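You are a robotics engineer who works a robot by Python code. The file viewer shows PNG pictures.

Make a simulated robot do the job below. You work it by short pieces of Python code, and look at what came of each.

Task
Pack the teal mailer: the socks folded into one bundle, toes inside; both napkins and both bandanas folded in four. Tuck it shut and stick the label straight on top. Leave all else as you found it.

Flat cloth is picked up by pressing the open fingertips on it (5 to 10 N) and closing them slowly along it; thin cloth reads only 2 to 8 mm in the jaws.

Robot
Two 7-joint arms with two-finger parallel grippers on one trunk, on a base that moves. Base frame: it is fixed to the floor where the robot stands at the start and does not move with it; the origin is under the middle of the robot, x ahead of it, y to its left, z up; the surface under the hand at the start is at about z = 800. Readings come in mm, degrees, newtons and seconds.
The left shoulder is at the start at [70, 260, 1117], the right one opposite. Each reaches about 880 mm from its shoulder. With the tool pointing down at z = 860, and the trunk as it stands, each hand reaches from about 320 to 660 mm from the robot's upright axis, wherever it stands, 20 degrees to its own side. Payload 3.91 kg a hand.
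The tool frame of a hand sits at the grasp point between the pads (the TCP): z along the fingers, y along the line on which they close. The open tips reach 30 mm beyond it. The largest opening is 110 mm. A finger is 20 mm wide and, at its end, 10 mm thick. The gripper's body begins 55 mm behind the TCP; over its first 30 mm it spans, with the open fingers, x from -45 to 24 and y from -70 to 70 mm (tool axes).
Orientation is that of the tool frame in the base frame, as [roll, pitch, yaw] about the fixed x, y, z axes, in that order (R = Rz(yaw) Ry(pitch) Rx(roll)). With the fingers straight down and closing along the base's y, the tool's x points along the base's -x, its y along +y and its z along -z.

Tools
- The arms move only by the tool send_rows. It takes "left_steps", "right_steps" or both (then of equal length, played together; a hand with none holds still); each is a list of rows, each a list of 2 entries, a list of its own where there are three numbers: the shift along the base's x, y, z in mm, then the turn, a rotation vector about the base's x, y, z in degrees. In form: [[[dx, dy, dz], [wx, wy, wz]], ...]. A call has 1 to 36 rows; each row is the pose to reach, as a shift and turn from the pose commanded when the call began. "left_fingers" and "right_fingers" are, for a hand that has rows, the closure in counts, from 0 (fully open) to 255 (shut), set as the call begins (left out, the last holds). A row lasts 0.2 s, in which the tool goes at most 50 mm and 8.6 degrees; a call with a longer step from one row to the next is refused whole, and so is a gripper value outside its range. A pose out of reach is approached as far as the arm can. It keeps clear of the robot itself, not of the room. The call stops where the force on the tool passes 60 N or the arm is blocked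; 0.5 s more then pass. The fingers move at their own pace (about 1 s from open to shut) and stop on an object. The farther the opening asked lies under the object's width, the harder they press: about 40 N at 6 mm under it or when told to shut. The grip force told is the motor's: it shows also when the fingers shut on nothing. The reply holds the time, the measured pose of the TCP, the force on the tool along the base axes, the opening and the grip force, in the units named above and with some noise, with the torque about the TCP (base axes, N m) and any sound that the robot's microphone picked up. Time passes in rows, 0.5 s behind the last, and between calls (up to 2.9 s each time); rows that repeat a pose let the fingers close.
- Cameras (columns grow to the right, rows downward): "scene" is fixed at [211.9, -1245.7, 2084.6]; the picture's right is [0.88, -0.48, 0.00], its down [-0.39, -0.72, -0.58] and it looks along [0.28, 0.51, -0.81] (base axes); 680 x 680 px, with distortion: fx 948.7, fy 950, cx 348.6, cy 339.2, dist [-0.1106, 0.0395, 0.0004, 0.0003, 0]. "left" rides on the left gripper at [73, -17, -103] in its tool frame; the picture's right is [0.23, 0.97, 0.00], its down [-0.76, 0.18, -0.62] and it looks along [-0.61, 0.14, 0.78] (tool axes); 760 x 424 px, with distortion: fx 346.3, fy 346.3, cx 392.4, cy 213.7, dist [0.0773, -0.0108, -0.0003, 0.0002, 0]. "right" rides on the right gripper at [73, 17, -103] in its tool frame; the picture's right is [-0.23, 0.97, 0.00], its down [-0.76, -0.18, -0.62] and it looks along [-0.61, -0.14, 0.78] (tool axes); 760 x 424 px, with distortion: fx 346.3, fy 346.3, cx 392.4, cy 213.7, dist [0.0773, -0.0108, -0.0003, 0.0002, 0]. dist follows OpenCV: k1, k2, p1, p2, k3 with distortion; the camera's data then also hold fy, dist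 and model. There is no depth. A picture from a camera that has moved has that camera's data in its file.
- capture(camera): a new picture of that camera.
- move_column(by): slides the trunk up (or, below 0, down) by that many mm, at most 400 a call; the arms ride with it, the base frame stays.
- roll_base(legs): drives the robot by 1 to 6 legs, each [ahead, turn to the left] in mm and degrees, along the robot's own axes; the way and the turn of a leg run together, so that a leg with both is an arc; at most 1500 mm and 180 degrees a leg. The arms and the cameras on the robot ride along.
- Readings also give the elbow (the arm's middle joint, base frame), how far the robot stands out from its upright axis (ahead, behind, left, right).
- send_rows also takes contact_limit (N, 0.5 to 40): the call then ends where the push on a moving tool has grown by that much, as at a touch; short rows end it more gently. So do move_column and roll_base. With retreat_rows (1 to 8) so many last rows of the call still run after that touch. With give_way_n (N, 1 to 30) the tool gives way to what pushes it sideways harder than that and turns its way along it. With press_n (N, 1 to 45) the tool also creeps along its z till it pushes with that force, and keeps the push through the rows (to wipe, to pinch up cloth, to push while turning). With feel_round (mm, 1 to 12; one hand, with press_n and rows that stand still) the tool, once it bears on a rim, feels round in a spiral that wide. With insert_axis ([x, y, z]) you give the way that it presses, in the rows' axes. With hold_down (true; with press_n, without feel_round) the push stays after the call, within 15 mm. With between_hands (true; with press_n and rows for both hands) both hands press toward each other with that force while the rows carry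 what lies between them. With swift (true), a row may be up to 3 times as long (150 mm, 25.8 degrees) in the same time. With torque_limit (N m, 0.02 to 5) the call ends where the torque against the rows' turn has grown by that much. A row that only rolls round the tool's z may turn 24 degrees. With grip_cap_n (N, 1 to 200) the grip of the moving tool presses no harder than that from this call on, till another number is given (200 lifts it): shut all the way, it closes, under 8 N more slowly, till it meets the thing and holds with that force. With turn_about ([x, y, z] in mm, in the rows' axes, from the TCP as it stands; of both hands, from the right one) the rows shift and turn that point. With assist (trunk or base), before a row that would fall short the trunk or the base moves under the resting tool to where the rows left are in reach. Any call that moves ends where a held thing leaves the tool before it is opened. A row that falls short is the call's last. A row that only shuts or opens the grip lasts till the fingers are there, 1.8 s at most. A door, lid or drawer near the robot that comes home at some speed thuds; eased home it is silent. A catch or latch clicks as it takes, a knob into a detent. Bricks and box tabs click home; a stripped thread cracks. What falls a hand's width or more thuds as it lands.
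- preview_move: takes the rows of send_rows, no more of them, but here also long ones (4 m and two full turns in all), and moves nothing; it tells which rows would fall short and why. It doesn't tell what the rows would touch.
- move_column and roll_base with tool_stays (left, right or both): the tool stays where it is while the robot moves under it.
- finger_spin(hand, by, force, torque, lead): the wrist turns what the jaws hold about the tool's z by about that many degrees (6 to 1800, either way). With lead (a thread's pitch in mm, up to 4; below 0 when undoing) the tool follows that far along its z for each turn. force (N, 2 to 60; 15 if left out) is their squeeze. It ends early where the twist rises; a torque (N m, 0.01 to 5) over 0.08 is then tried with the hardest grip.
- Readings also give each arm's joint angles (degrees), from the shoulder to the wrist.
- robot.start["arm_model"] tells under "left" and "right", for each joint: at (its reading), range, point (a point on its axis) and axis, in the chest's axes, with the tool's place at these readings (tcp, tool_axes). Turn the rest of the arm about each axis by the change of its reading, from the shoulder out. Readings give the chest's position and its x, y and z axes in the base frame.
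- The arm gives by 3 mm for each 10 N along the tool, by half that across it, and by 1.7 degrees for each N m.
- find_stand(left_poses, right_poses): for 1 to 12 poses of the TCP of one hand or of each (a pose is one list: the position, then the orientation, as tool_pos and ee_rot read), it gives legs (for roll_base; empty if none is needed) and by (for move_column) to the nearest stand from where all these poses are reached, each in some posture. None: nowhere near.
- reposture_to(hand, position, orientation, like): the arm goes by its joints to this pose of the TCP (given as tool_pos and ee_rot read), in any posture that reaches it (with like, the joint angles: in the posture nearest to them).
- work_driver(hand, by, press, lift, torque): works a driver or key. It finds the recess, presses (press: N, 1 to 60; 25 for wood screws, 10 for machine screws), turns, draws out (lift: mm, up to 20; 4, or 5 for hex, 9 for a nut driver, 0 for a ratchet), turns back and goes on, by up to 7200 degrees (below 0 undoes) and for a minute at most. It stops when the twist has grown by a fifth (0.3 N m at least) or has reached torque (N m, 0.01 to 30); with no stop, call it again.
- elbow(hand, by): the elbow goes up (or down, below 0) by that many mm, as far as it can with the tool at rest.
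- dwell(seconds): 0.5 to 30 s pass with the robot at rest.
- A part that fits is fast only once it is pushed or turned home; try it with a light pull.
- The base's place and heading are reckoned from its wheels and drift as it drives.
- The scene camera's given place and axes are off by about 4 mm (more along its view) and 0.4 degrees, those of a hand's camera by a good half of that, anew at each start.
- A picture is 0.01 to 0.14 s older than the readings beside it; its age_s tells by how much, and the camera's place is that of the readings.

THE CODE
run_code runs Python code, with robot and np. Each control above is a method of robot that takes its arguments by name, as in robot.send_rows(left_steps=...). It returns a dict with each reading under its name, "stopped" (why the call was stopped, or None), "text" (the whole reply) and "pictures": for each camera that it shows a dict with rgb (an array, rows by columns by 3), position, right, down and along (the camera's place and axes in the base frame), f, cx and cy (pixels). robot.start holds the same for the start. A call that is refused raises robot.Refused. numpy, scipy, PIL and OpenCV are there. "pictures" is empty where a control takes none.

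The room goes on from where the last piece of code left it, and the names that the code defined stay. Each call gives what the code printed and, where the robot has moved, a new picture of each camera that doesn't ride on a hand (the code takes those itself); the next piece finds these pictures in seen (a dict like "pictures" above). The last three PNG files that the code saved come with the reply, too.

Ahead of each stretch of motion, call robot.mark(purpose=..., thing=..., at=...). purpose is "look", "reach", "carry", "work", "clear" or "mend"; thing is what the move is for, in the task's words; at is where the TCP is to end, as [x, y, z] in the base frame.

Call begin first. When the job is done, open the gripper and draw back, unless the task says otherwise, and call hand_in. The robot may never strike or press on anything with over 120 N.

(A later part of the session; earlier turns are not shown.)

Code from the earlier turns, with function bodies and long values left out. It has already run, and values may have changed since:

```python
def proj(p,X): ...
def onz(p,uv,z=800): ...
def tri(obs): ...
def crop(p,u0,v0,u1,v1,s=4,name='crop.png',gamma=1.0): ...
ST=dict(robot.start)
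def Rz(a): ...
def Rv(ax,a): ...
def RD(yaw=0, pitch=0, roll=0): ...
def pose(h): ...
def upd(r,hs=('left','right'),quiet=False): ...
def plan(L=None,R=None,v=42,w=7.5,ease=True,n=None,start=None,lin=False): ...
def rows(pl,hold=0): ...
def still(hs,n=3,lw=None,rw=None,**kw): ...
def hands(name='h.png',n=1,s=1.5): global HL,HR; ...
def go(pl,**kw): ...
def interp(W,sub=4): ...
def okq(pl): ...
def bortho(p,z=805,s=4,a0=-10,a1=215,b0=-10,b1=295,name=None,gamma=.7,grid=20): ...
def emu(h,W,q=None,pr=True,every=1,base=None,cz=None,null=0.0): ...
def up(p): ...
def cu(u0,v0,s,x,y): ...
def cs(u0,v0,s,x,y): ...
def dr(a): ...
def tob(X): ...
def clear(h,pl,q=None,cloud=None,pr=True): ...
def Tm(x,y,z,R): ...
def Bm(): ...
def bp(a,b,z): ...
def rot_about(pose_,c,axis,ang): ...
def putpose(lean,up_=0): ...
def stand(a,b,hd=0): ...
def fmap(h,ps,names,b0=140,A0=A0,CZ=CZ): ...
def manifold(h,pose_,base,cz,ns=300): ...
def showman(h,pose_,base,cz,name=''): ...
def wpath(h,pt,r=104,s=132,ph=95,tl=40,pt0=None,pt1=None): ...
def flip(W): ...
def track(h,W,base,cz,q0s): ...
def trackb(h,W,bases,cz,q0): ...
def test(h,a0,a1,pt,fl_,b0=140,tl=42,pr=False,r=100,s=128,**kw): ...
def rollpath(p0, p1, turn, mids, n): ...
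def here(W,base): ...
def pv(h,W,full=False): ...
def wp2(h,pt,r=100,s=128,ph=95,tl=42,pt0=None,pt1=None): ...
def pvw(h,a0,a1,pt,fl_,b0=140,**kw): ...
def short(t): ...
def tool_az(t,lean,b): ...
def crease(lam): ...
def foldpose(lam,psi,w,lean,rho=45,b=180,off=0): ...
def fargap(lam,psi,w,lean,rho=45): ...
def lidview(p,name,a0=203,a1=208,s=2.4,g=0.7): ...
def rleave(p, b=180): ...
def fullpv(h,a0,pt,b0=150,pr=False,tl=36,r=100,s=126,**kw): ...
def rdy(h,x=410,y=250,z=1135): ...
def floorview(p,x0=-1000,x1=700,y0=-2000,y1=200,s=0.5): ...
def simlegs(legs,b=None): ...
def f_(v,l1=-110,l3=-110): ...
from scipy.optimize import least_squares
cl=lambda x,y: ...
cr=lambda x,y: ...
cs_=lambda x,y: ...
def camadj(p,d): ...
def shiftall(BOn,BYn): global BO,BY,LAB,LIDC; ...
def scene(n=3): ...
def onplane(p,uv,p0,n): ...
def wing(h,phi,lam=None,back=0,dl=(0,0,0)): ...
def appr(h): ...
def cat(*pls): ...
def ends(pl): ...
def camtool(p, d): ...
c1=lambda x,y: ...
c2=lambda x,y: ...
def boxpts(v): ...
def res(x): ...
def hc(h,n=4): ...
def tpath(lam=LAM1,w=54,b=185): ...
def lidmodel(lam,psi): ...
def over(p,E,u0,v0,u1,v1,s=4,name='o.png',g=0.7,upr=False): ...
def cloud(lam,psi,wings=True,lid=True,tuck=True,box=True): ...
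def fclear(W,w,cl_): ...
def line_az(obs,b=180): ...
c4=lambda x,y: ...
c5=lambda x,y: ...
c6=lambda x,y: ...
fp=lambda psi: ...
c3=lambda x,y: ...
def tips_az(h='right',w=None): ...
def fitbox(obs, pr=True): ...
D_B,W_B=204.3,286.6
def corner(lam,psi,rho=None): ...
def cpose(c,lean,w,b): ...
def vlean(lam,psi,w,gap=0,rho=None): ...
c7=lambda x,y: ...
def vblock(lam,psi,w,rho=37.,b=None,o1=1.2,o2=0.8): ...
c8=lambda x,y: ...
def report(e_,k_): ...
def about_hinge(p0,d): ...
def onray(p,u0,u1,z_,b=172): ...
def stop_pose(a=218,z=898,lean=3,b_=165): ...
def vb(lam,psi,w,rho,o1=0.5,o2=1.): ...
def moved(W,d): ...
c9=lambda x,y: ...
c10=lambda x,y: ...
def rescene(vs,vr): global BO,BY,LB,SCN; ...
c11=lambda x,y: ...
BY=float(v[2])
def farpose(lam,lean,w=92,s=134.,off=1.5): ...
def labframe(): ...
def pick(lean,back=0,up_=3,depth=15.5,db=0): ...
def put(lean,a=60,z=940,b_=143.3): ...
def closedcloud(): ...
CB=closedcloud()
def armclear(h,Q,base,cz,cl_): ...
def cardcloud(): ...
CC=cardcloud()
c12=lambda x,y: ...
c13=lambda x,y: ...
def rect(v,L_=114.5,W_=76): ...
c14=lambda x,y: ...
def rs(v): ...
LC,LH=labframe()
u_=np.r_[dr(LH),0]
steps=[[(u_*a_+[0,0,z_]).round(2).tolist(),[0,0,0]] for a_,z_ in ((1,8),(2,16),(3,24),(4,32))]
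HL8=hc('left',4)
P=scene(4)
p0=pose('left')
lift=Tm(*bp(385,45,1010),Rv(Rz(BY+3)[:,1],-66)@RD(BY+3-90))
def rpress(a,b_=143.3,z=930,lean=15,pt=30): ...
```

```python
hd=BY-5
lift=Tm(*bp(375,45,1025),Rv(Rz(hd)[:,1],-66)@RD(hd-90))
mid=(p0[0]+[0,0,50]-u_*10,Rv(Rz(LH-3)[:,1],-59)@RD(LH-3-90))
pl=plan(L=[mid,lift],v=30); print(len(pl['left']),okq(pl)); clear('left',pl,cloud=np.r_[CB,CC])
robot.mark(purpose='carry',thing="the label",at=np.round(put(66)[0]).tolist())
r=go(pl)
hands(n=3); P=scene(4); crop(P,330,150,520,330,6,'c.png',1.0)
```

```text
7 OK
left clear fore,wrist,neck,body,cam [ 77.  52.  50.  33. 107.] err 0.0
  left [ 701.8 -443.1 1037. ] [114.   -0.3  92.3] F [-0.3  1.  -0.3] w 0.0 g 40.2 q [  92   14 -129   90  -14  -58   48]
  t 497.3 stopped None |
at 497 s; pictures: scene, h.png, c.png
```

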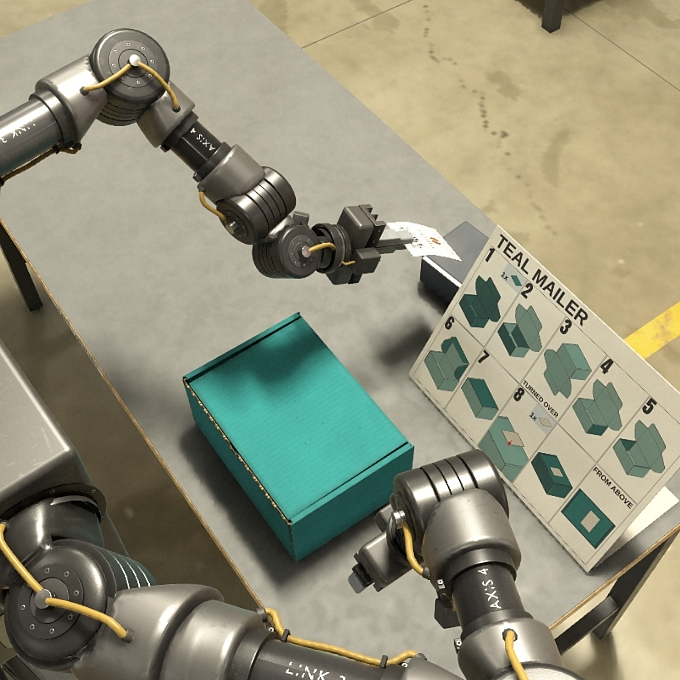

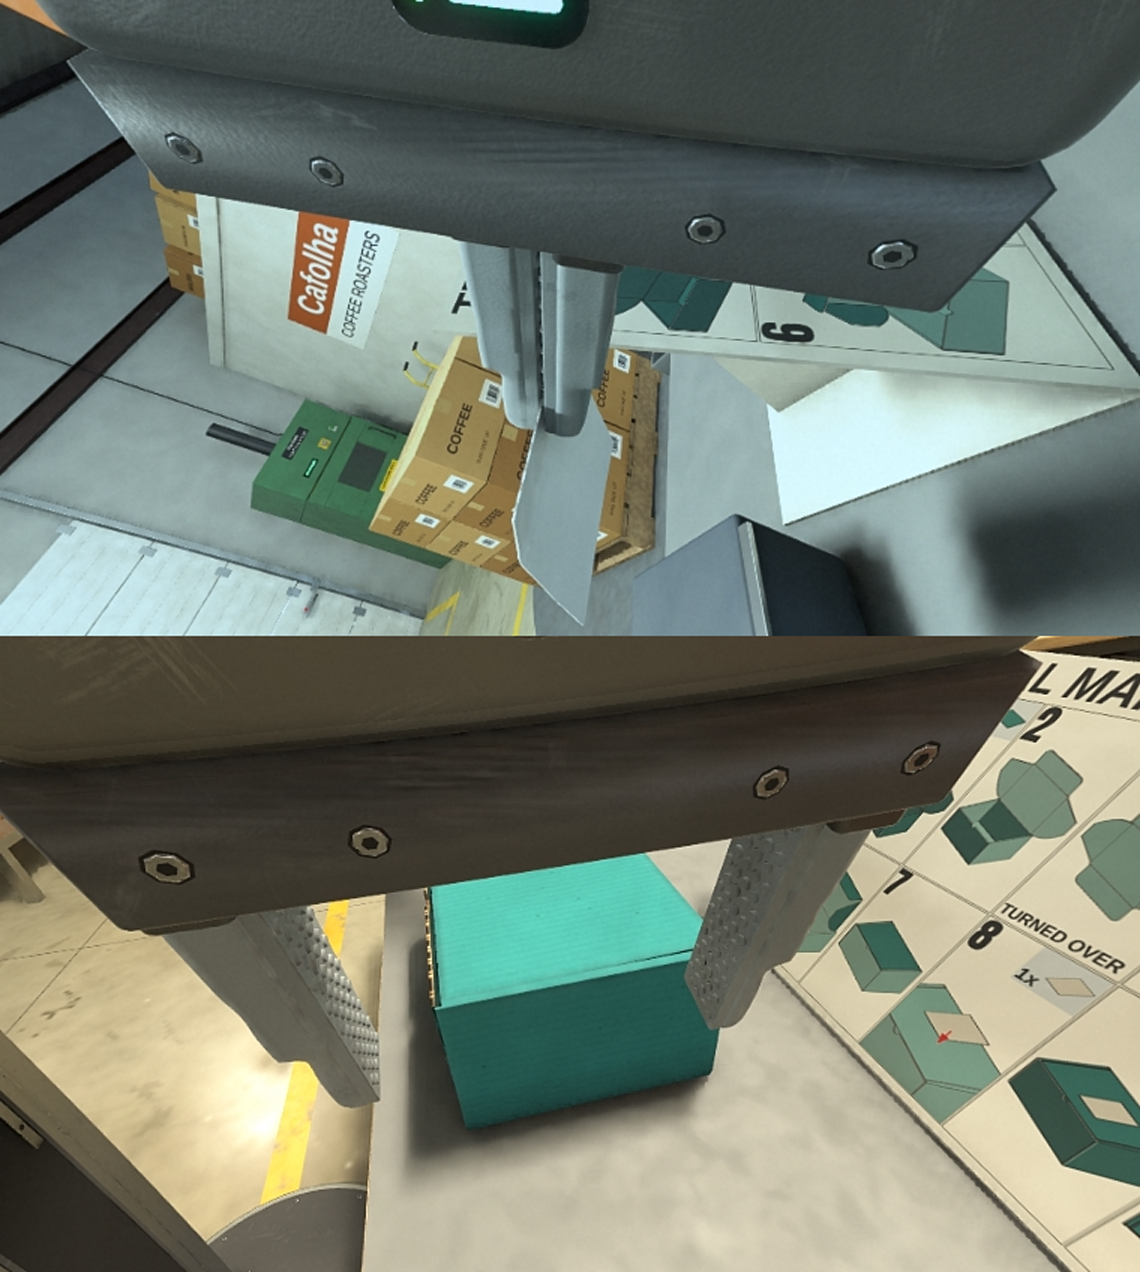

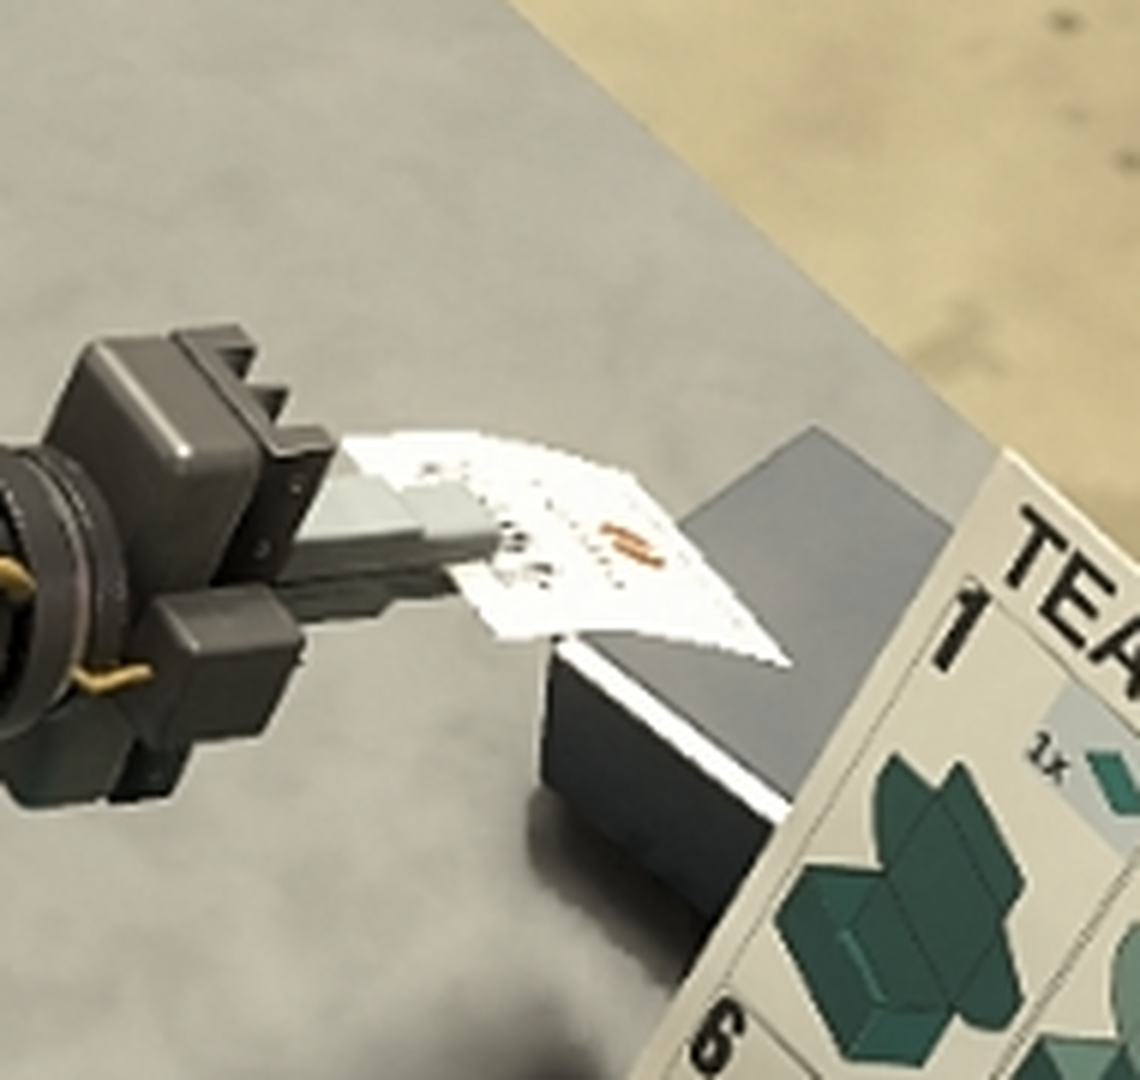

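```python
HL9=hc('left',8); P9=scene(10); PL9=pose('left')
crop(up(HL9),320,255,440,424,7,'a.png',0.9); crop(P9,378,212,470,270,14,'c.png',1.6)
```

```text
at 497 s; pictures: a.png, c.png
```

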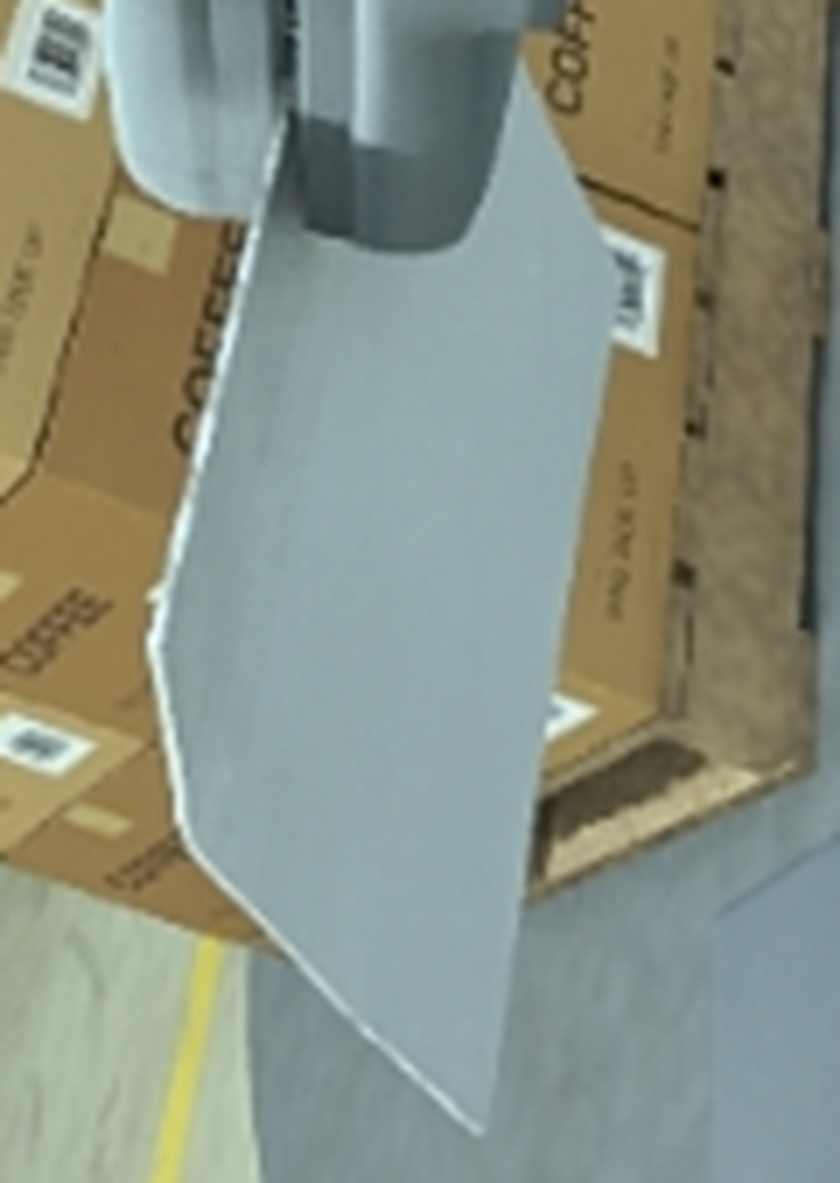

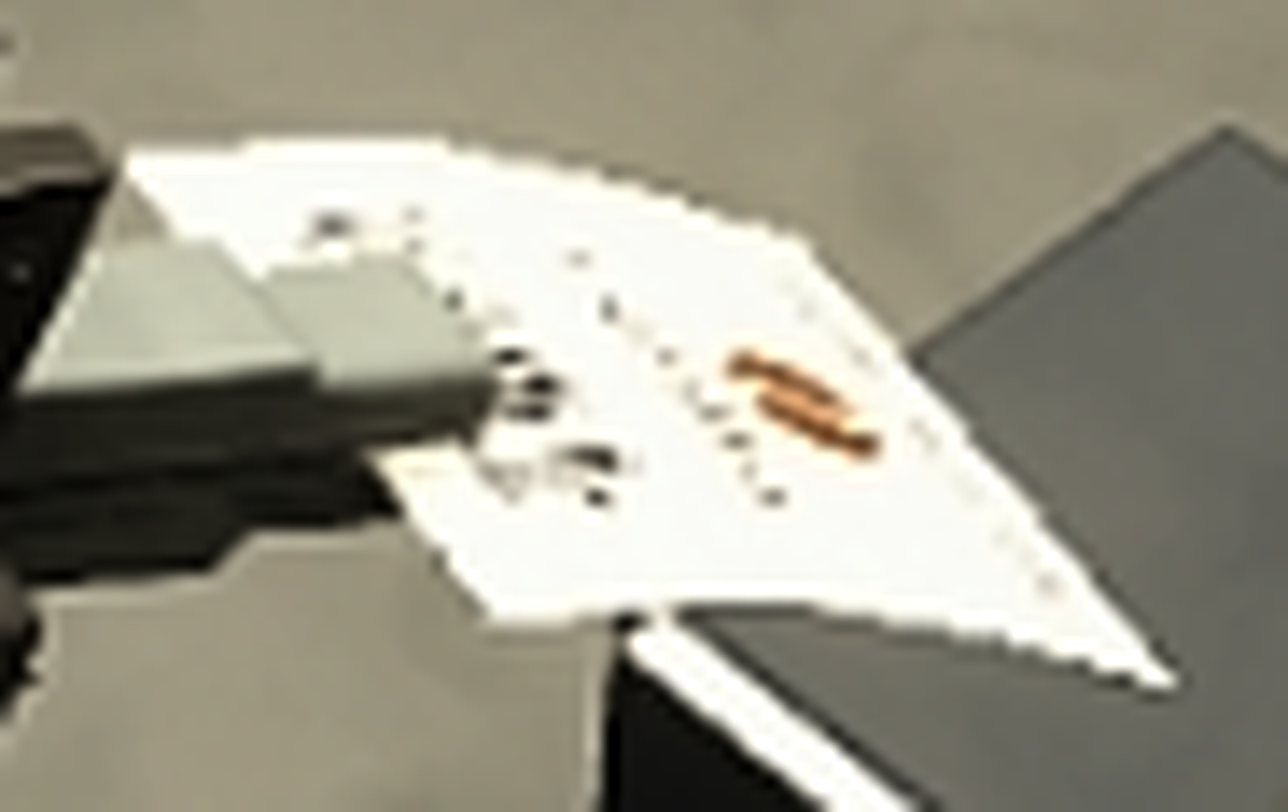

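```python
c15=lambda x,y:cu(320,255,7,x,y); c16=lambda x,y:cs(378,212,14,x,y)
def labchain(v,L_=114.,W_=76.,l1=None):
    # tool frame: +x toward the label's left, +z along it, 'down' is -y*sgn
    x0,z0,yw,t1,t2,t3=v[:6]; l1=v[6]; ls=[l1]+[(L_-l1)/3]*3; dn=np.sign(-PL9[1][2,1])
    Ry=Rv([0,1,0],yw); p=np.zeros(3); an=0; C=[p.copy()]
    for l,t in zip(ls,(0,t1,t2,t3)): an+=t; p=p+l*np.array([0,dn*np.sin(np.radians(an)),np.cos(np.radians(an))]); C.append(p.copy())
    C=np.array(C); return [(C+[s*W_/2,0,0])@Ry.T+[x0,0,z0] for s in (1,-1)]
OB=[(HL9,0,0,c15(153,645)),(HL9,0,1,c15(184,838)),(HL9,0,4,c15(483,1136)),(HL9,1,4,c15(615,275)),(P9,0,0,c16(124,155)),(P9,1,0,c16(490,622)),(P9,0,4,c16(795,240)),(P9,1,4,c16(1182,686))]
def rs(v):
    S=labchain(v); r_=[]
    for p,s,i,uv in OB: r_+=list((proj(p,PL9[0]+PL9[1]@S[s][i]+(np.r_[v[7:9],0] if p is P9 else 0))[0]-uv)/(0.5 if p is P9 else 1))
    return np.r_[r_,(v[4]-.45*v[3])/4,(v[5]-.12*v[3])/3,v[7]/3,v[8]/3]
s_=least_squares(rs,[0,17,0,18,8,2,32,0,0]); LV=s_.x; print(LV.round(1),np.sqrt(np.diag(np.linalg.inv(s_.jac.T@s_.jac))).round(1),rs(LV).round(1))
S=labchain(LV); print(tob(PL9[0]+((S[0]+S[1])/2)@PL9[1].T).round(1))
```

```text
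[-0.9 20.8 -0.3 12.8  5.6  1.5 38.3 -6.7  3.3] [0.5 1.5 0.2 2.1 3.1 2.9 1.9 1.1 0.9] [ 2.   0.5  0.9 -0.1  0.5  0.8 -0.2 -0.6 -0.2 -0.4  1.3 -0.1  0.8  0.2 -1.2  0.2 -0.  -0.  -2.2  1.1]
[[ 367.2   44.3 1028.5]
 [ 402.    47.7 1012.9]
 [ 422.1   49.6  997.9]
 [ 440.7   51.4  980.8]
 [ 458.8   53.1  963.4]]
at 497 s; pictures: none, as the robot has not moved
```

```python
r=upd(robot.roll_base(legs=[[-265,8]])); b=ST['robot x, y, heading']; print(b,tob([b[0],b[1],0]).round(),[tob(pose(h)[0]).round() for h in ('left','right')])
HL3=hc('left',6); HR3=hc('right',6); P=scene(8)
over(HL3,lidmodel(0,90),300,130,760,424,3.2,'a.png',0.7,True); over(HR3,lidmodel(0,90),330,100,760,424,3.2,'c.png',0.7,True); over(P,lidmodel(0,90),170,300,430,590,4,'b.png')
```

```text
left [ 415.2 -418.4 1038.3] [113.9  -0.3 100.1] F [-1.1  0.9 -0.3] w 0.0 g 39.3 q [  92   13 -129   90  -14  -58   48]
  right [ 230.9 -890.1 1073.9] [179.9  15.1 -74.7] F [ 0.4 -0.2  0.4] w 92.4 g 0.0 q [ 109   61 -116  134  -62    4   75]
  t 499.6 stopped None | 
[-224.5, -721.0, 18.2] [-607.  195.    0.] [array([  68.,  -21., 1038.]), array([-178.,  423., 1074.])]
at 500 s; pictures: scene, a.png, c.png, b.png
```

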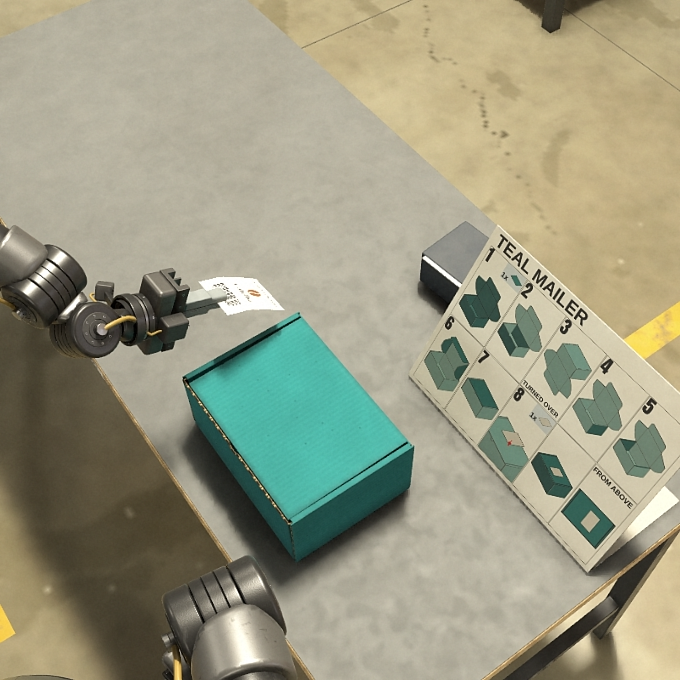

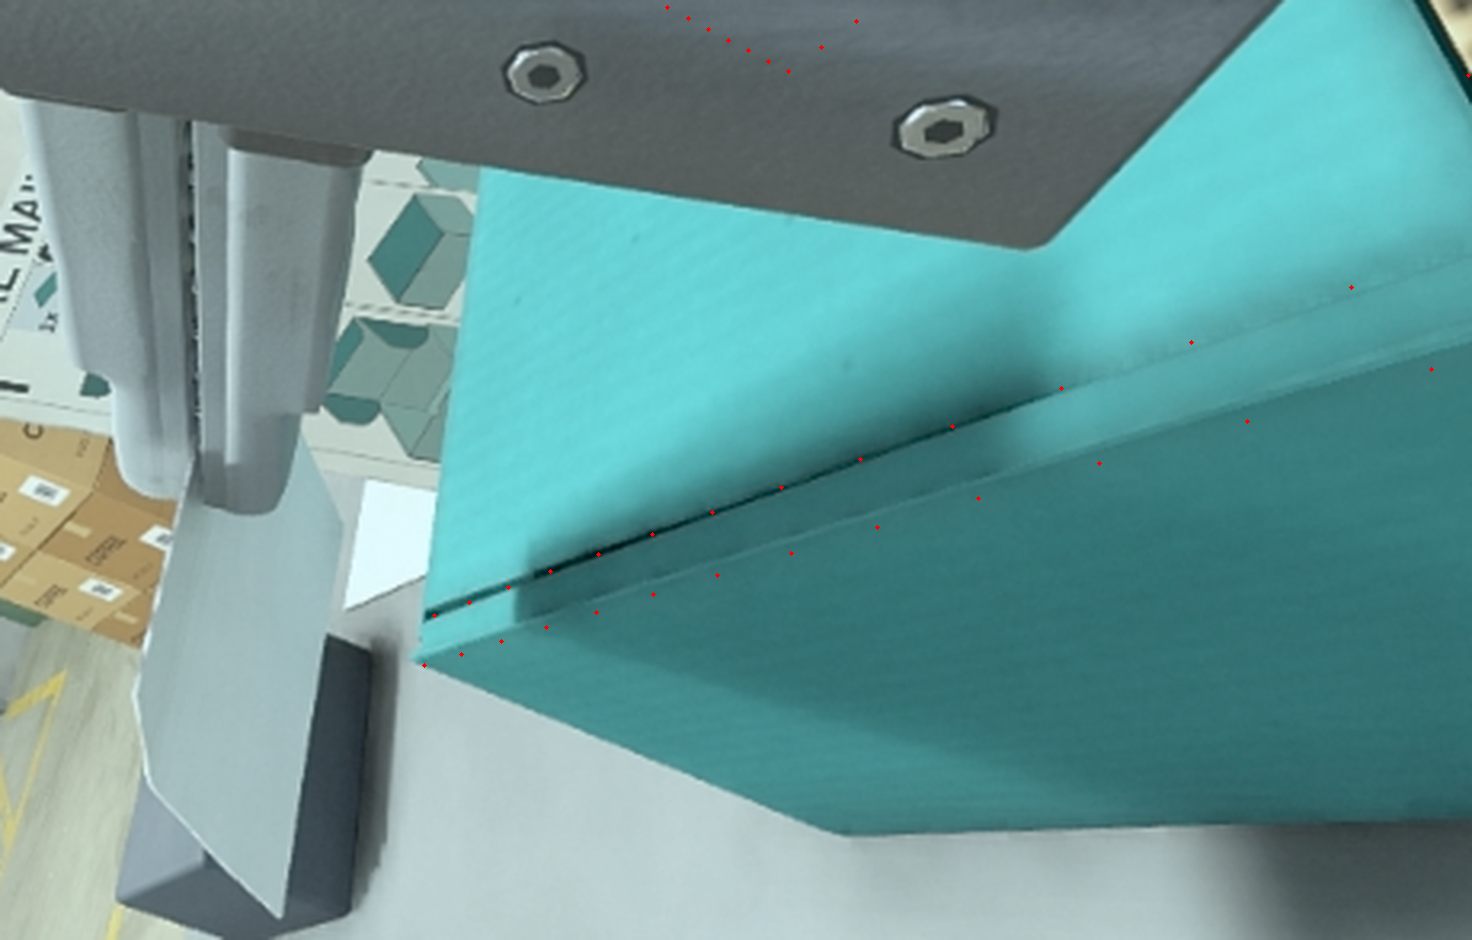

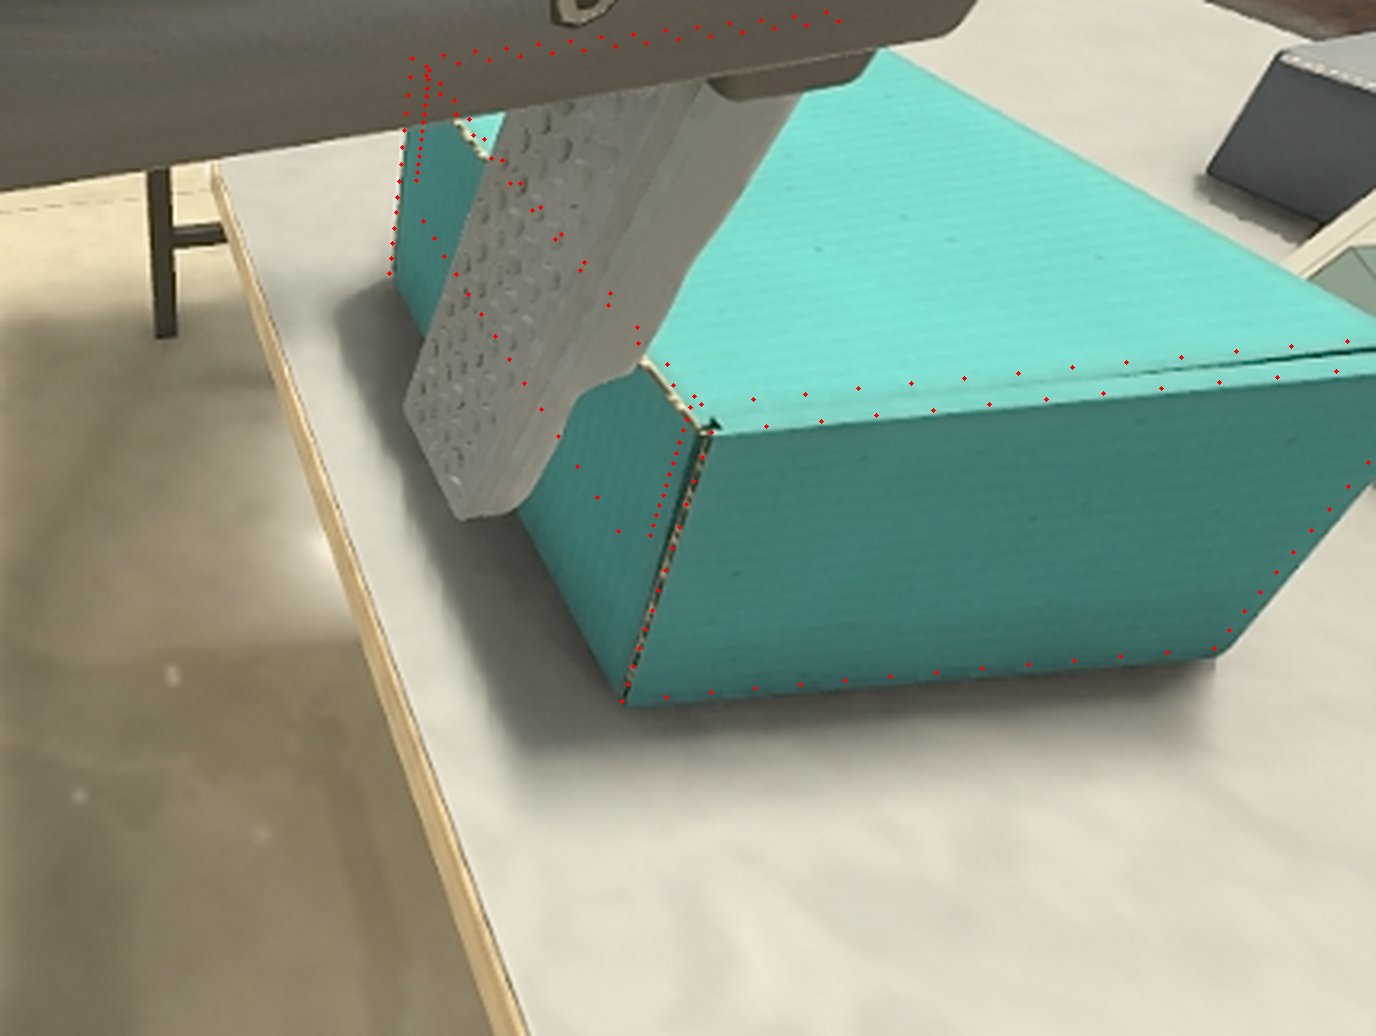

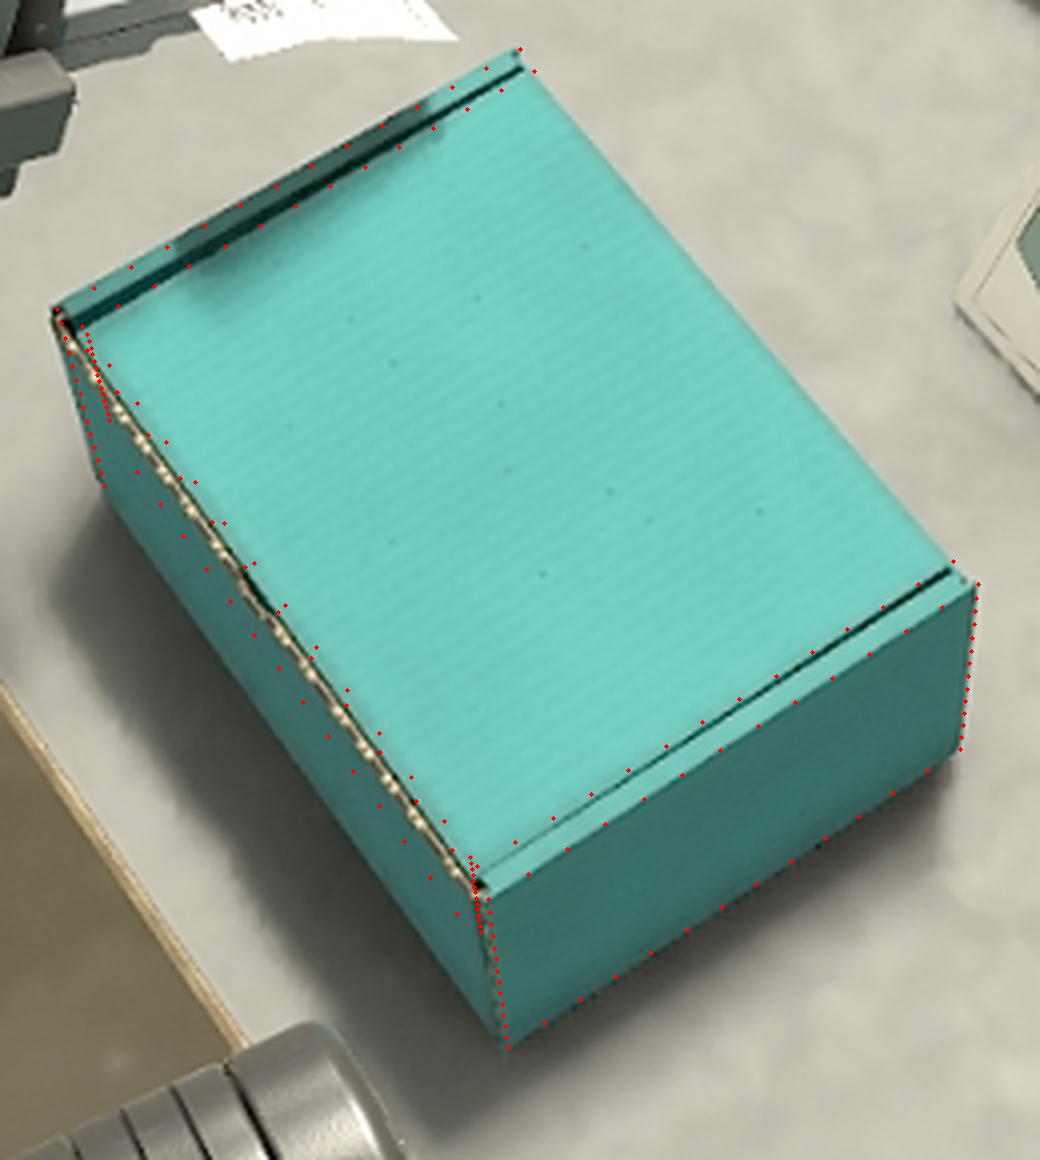

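```python
c17=lambda x,y:cu(300,130,3.2,x,y); c18=lambda x,y:cu(330,100,3.2,x,y)
vs=fitbox([(P,c4(488,899),(0,W_B,927)),(P,c4(508,1049),(0,W_B,800)),(P,c4(976,586),(D_B,W_B,927)),(P,c4(958,752),(D_B,W_B,800)),(P,c4(516,47),(D_B,0,927)),(P,c4(103,488),(0,0,800))])
vr=fitbox([(HL3,c17(412,660),(D_B,0,927)),(HL3,c17(842,836),(D_B,0,800)),(HR3,c18(710,436),(0,W_B,927)),(HR3,c18(624,709),(0,W_B,800)),(HR3,c18(1221,657),(D_B,W_B,800)),(HR3,c18(394,275),(0,0,800))])
rescene(vs,vr); CB=closedcloud()
LPUT=70; AF=159.5
def far_rel(lean):
    # far end of the hanging label relative to the finger tips
    an=np.cumsum([90-lean,13.5,6,1.5]); ls=np.array([27.5,25.2,25.2,25.2]); return np.array([(ls*np.cos(np.radians(an))).sum(),-(ls*np.sin(np.radians(an))).sum()])
fr_=far_rel(LPUT); print(fr_)
BL=143.3-0.9
pre=put(LPUT,AF-fr_[0],928-fr_[1]+14,BL); rpre=rpress(135,300,1000,15,30)
Lw=[put(69,AF-fr_[0]+8,1022,80),pre]; Rw=[Tm(*bp(0,370,1040),Rv(Bm()[:,1],-8)@RD(BY+93,24)),rpre]
pl=plan(L=Lw,R=Rw,v=40); print(len(pl['left']),okq(pl))
for h in pl: emu(h,pl[h],every=4); clear(h,pl,cloud=np.r_[CB,CC])
t_=robot.preview_move(**rows({'left':Lw+[put(LPUT,59,936.5,BL)]*4+[put(LPUT,20,950,BL)],'right':Rw+[rpre,rpress(140,160,960),rpress(142),rpress(105),rpress(105)]}))['text']; print(t_[:300])
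```

```text
box [ 349.9 -448.     7.7] rel [-1.1  0.   0. ] res [-0.2  0.4 -0.3 -0.1  0.1 -0.4  0.2 -0.6  0.4  0.8 -0.1 -0.1]
box [ 354.6 -447.7    6.9] rel [3.6 0.3 0. ] res [-2.   1.  -0.4  0.4 -0.8  1.   0.1  2.2 -0.4  0.6 -0.7  0.7]
[ 85.3 -55.9]
10 OK
1 [  91   12 -129   91  -14  -58   48    0   99 -279 1318]
5 [  88    4 -125   88  -16  -64   48    0  119 -331 1296]
9 [  83   -3 -123   81  -18  -67   48    0  128 -382 1264]
10 [  82   -4 -123   81  -18  -67   48    0  128 -387 1261]
left clear fore,wrist,neck,body,cam [138.  94.  85.  44.  86.] err 0.0
1 [  109    60  -116   131   -61     5    73     0   216 -1181  1384]
5 [  102    52  -114   104   -51     9    60     0   251 -1133  1372]
9 [   92    37  -112    73   -38    16    52     0   291 -1038  1330]
10 [   91    34  -112    69   -37    17    51     0   294 -1024  1323]
right clear fore,wrist,neck,body,cam [223. 173. 159. 133. 175.] err 0.0
every row is in reach
at 500 s; pictures: scene
```

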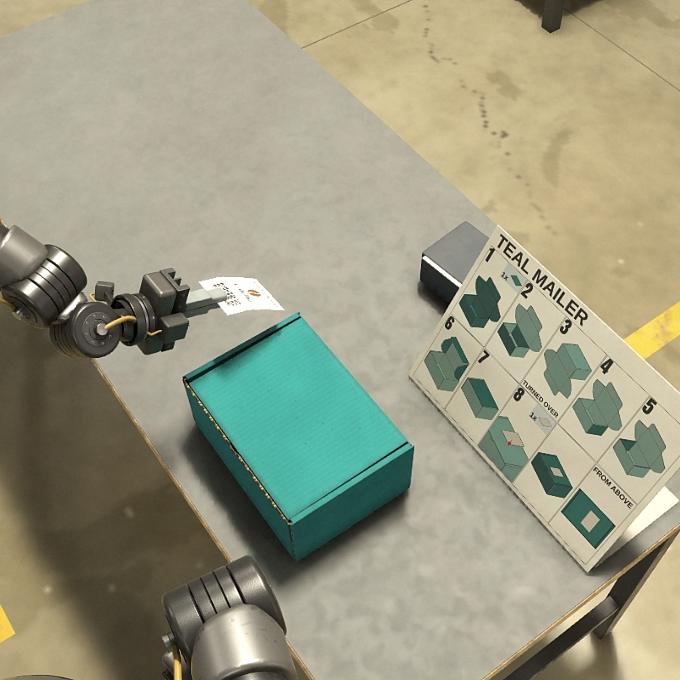

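```python
robot.mark(purpose='carry',thing="the label",at=np.round(put(LPUT,59,936.5,BL)[0]).tolist())
r=go(pl)
def labE(v=None,ps=None):
    ps=ps or pose('left'); S=labchain(LV if v is None else v); S=[ps[0]+s@ps[1].T for s in S]
    return [(S[0][0],S[1][0]),(S[0][4],S[1][4]),(S[0][0],S[0][1]),(S[1][0],S[1][1]),(S[0][1],S[0][4]),(S[1][1],S[1][4])]
HL3=hc('left',6); HR3=hc('right',6); P=scene(8)
over(HL3,lidmodel(0,90)+labE(),300,130,760,424,3.2,'a.png',0.8,True); over(HR3,lidmodel(0,90)+labE(),130,130,600,424,3.2,'c.png',1.0,True); over(P,lidmodel(0,90)+labE(),170,300,430,590,4,'b.png',1.0)
```

```text
left [ 419.  -583.1 1006.9] [110.1   0.   96.7] F [-0.8  1.  -0.2] w 0.0 g 39.7 q [  82   -5 -123   80  -18  -67   48]
  right [ 521.5 -744.3 1024.1] [-163.1   28.7  -74.6] F [0.6 0.2 0.3] w 92.4 g 0.1 q [  91   34 -113   68  -37   18   50]
  t 502.1 stopped None |
at 502 s; pictures: scene, a.png, c.png, b.png
```

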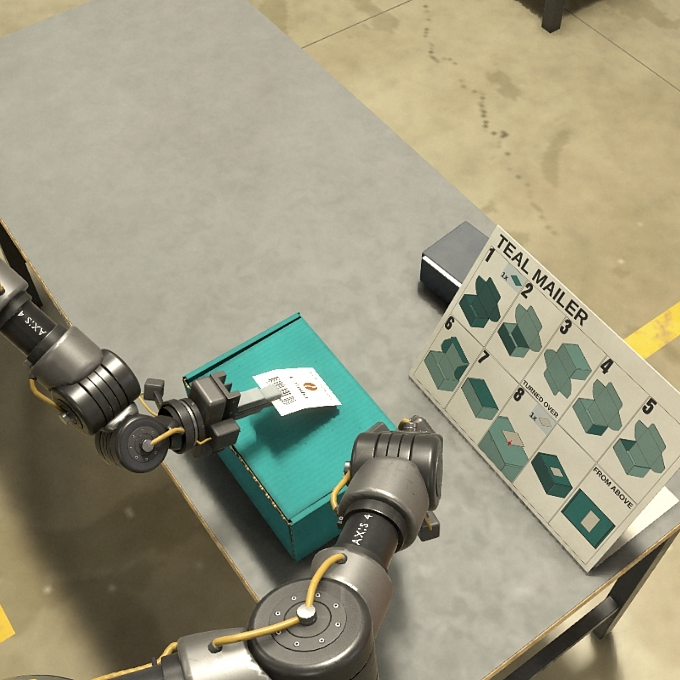

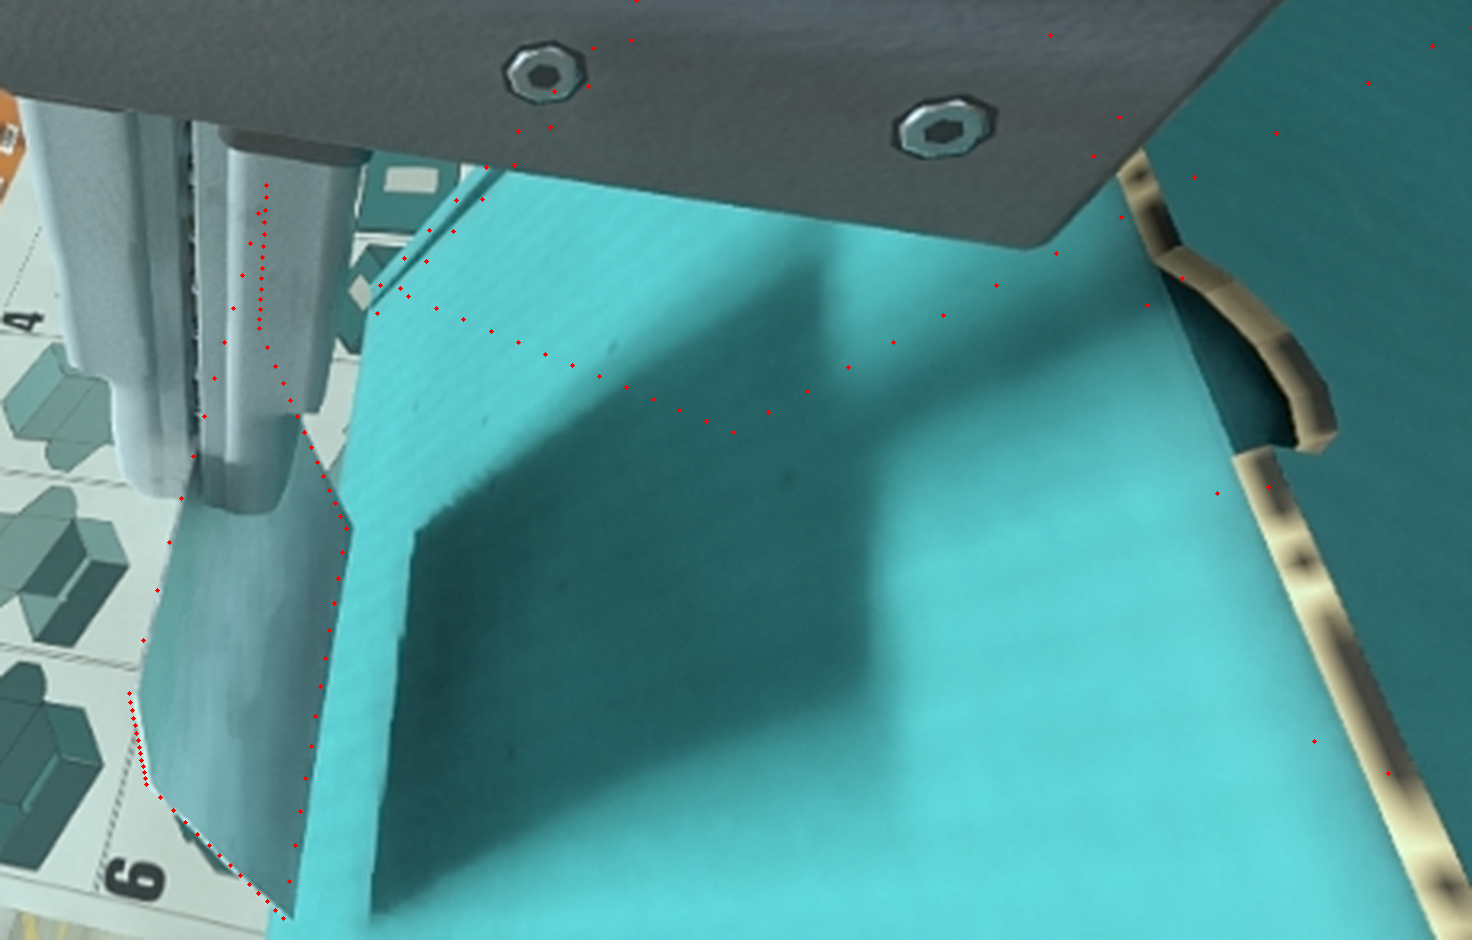

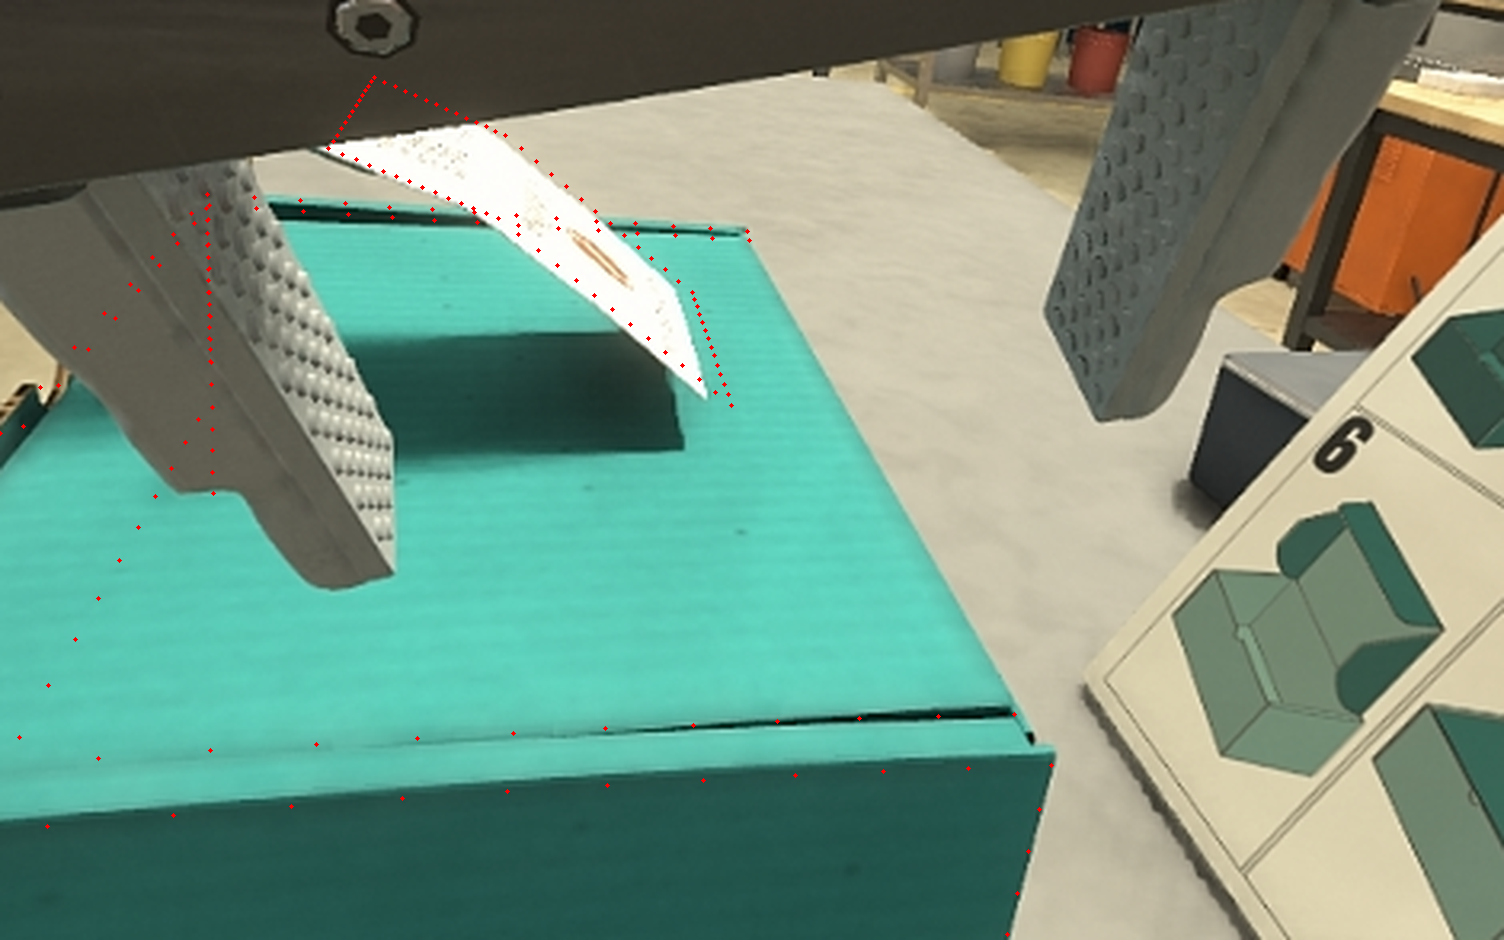

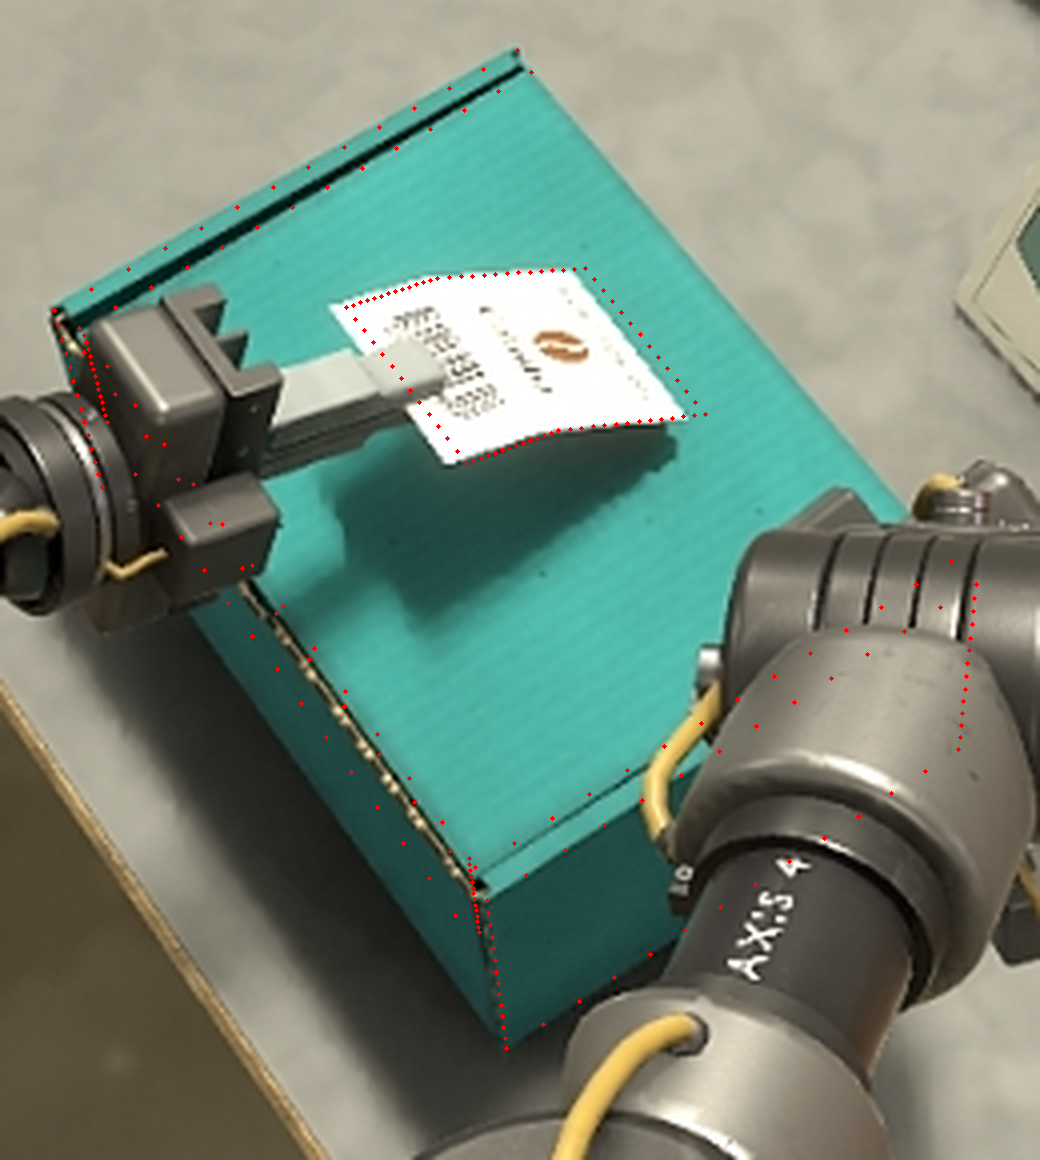

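```python
c19=lambda x,y:cu(130,130,3.2,x,y)
FLx,e1=tri([(HL3,c17(294,921)),(HR3,c19(674,286)),(P,c4(574,268))]); FRx,e2=tri([(HL3,c17(352,527)),(HR3,c19(707,400)),(P,c4(689,418))])
NLx,e3=tri([(HL3,c17(136,690)),(P,c4(329,305))]); NRx,e4=tri([(HR3,c19(328,150)),(P,c4(447,465))])
for n_,X,e in (('FL',FLx,e1),('FR',FRx,e2),('NL',NLx,e3),('NR',NRx,e4)): print(n_,tob(X).round(1),e)
p,R=pose('left'); print('tips',tob(p+30*R[:,2]).round(1))
zf=(FLx[2]+FRx[2])/2; zn=(p+17*R[:,2])[2]
f_s=tob(onz(P,[c4(574,268),c4(689,418)],zf)); n_s=tob(onz(P,[c4(329,305),c4(447,465)],zn)); print(f_s.round(1),n_s.round(1))
print('far edge skew',np.degrees(np.arctan2(f_s[1,0]-f_s[0,0],f_s[1,1]-f_s[0,1])),'near',np.degrees(np.arctan2(n_s[1,0]-n_s[0,0],n_s[1,1]-n_s[0,1])))
# rear edge of the lid and far edge of the label seen by the same camera
print('rear edge',tob(onz(HR3,[c19(752,247),c19(1010,695)],928)).round(1),'label far',tob(onz(HR3,[c19(674,286),c19(707,400)],zf)).round(1))
print('front rim L cam',tob(onz(HL3,[c17(1268,452),c17(1468,880)],930)).round(1),'label far',tob(onz(HL3,[c17(294,921),c17(352,527)],zf)).round(1))
```

```text
FL [158.7 104.8 941.8] [array([ 1.7, -0.9]), array([-0.7, -0.3]), array([-0.5,  0.8])]
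FR [157.1 180.3 941.7] [array([-0.5,  0.1]), array([-0.4,  0.3]), array([-0.1, -0. ])]
NL [  62.  103. 1001.] [array([ 3.1, -2.6]), array([0.1, 0.9])]
NR [ 63.8 175.4 996.9] [array([ 3. , -1.1]), array([ 0.9, -1.2])]
tips [ 75.8 142.3 996.6]
[[160.1 104.1 941.8]
 [157.2 180.4 941.8]] [[  62.6  101.7 1001.1]
 [  60.7  178.5 1001.1]]
far edge skew -2.184850398809019 near -1.4640236026304463
rear edge [[201.5  22.5 928. ]
 [203.3 270.6 928. ]] label far [[158.1 104.  941.8]
 [156.7 181.  941.8]]
front rim L cam [[ -2.7 133.2 930. ]
 [ -3.4 102.5 930. ]] label far [[156.6 105.  941.8]
 [158.1 180.5 941.8]]
at 502 s; pictures: none, as the robot has not moved
```

```python
def put2(a,z,lean=LPUT,back=0):
    p=put(lean,a,z,BL+2.0); p=rot_about(p,bp(110,143,0),[0,0,1],1.1); return (p[0]-back*p[1][:,2],p[1])
W=[put2(76.3,986),put2(69.5,967),put2(64.5,951),put2(61.5,937.5)]
pl=plan(L=W,v=9); print(len(pl['left']),okq(pl))
r=go(pl)
HL3=hc('left',6); HR3=hc('right',6); P=scene(8)
crop(up(HL3),260,130,760,424,3,'a.png',0.8); crop(up(HR3),130,130,600,424,3.2,'c.png',1.0); bortho(P,927,3.5,name='b.png',gamma=1.0)
```

```text
8 OK
  left [ 405.4 -588.6  947.8] [110.1   0.1  98.4] F [0.2 0.9 0.1] w 0.0 g 39.3 q [  76   -8 -129   74  -12  -68   49]
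  t 504.1 stopped None |
at 504 s; pictures: scene, a.png, c.png, b.png
```

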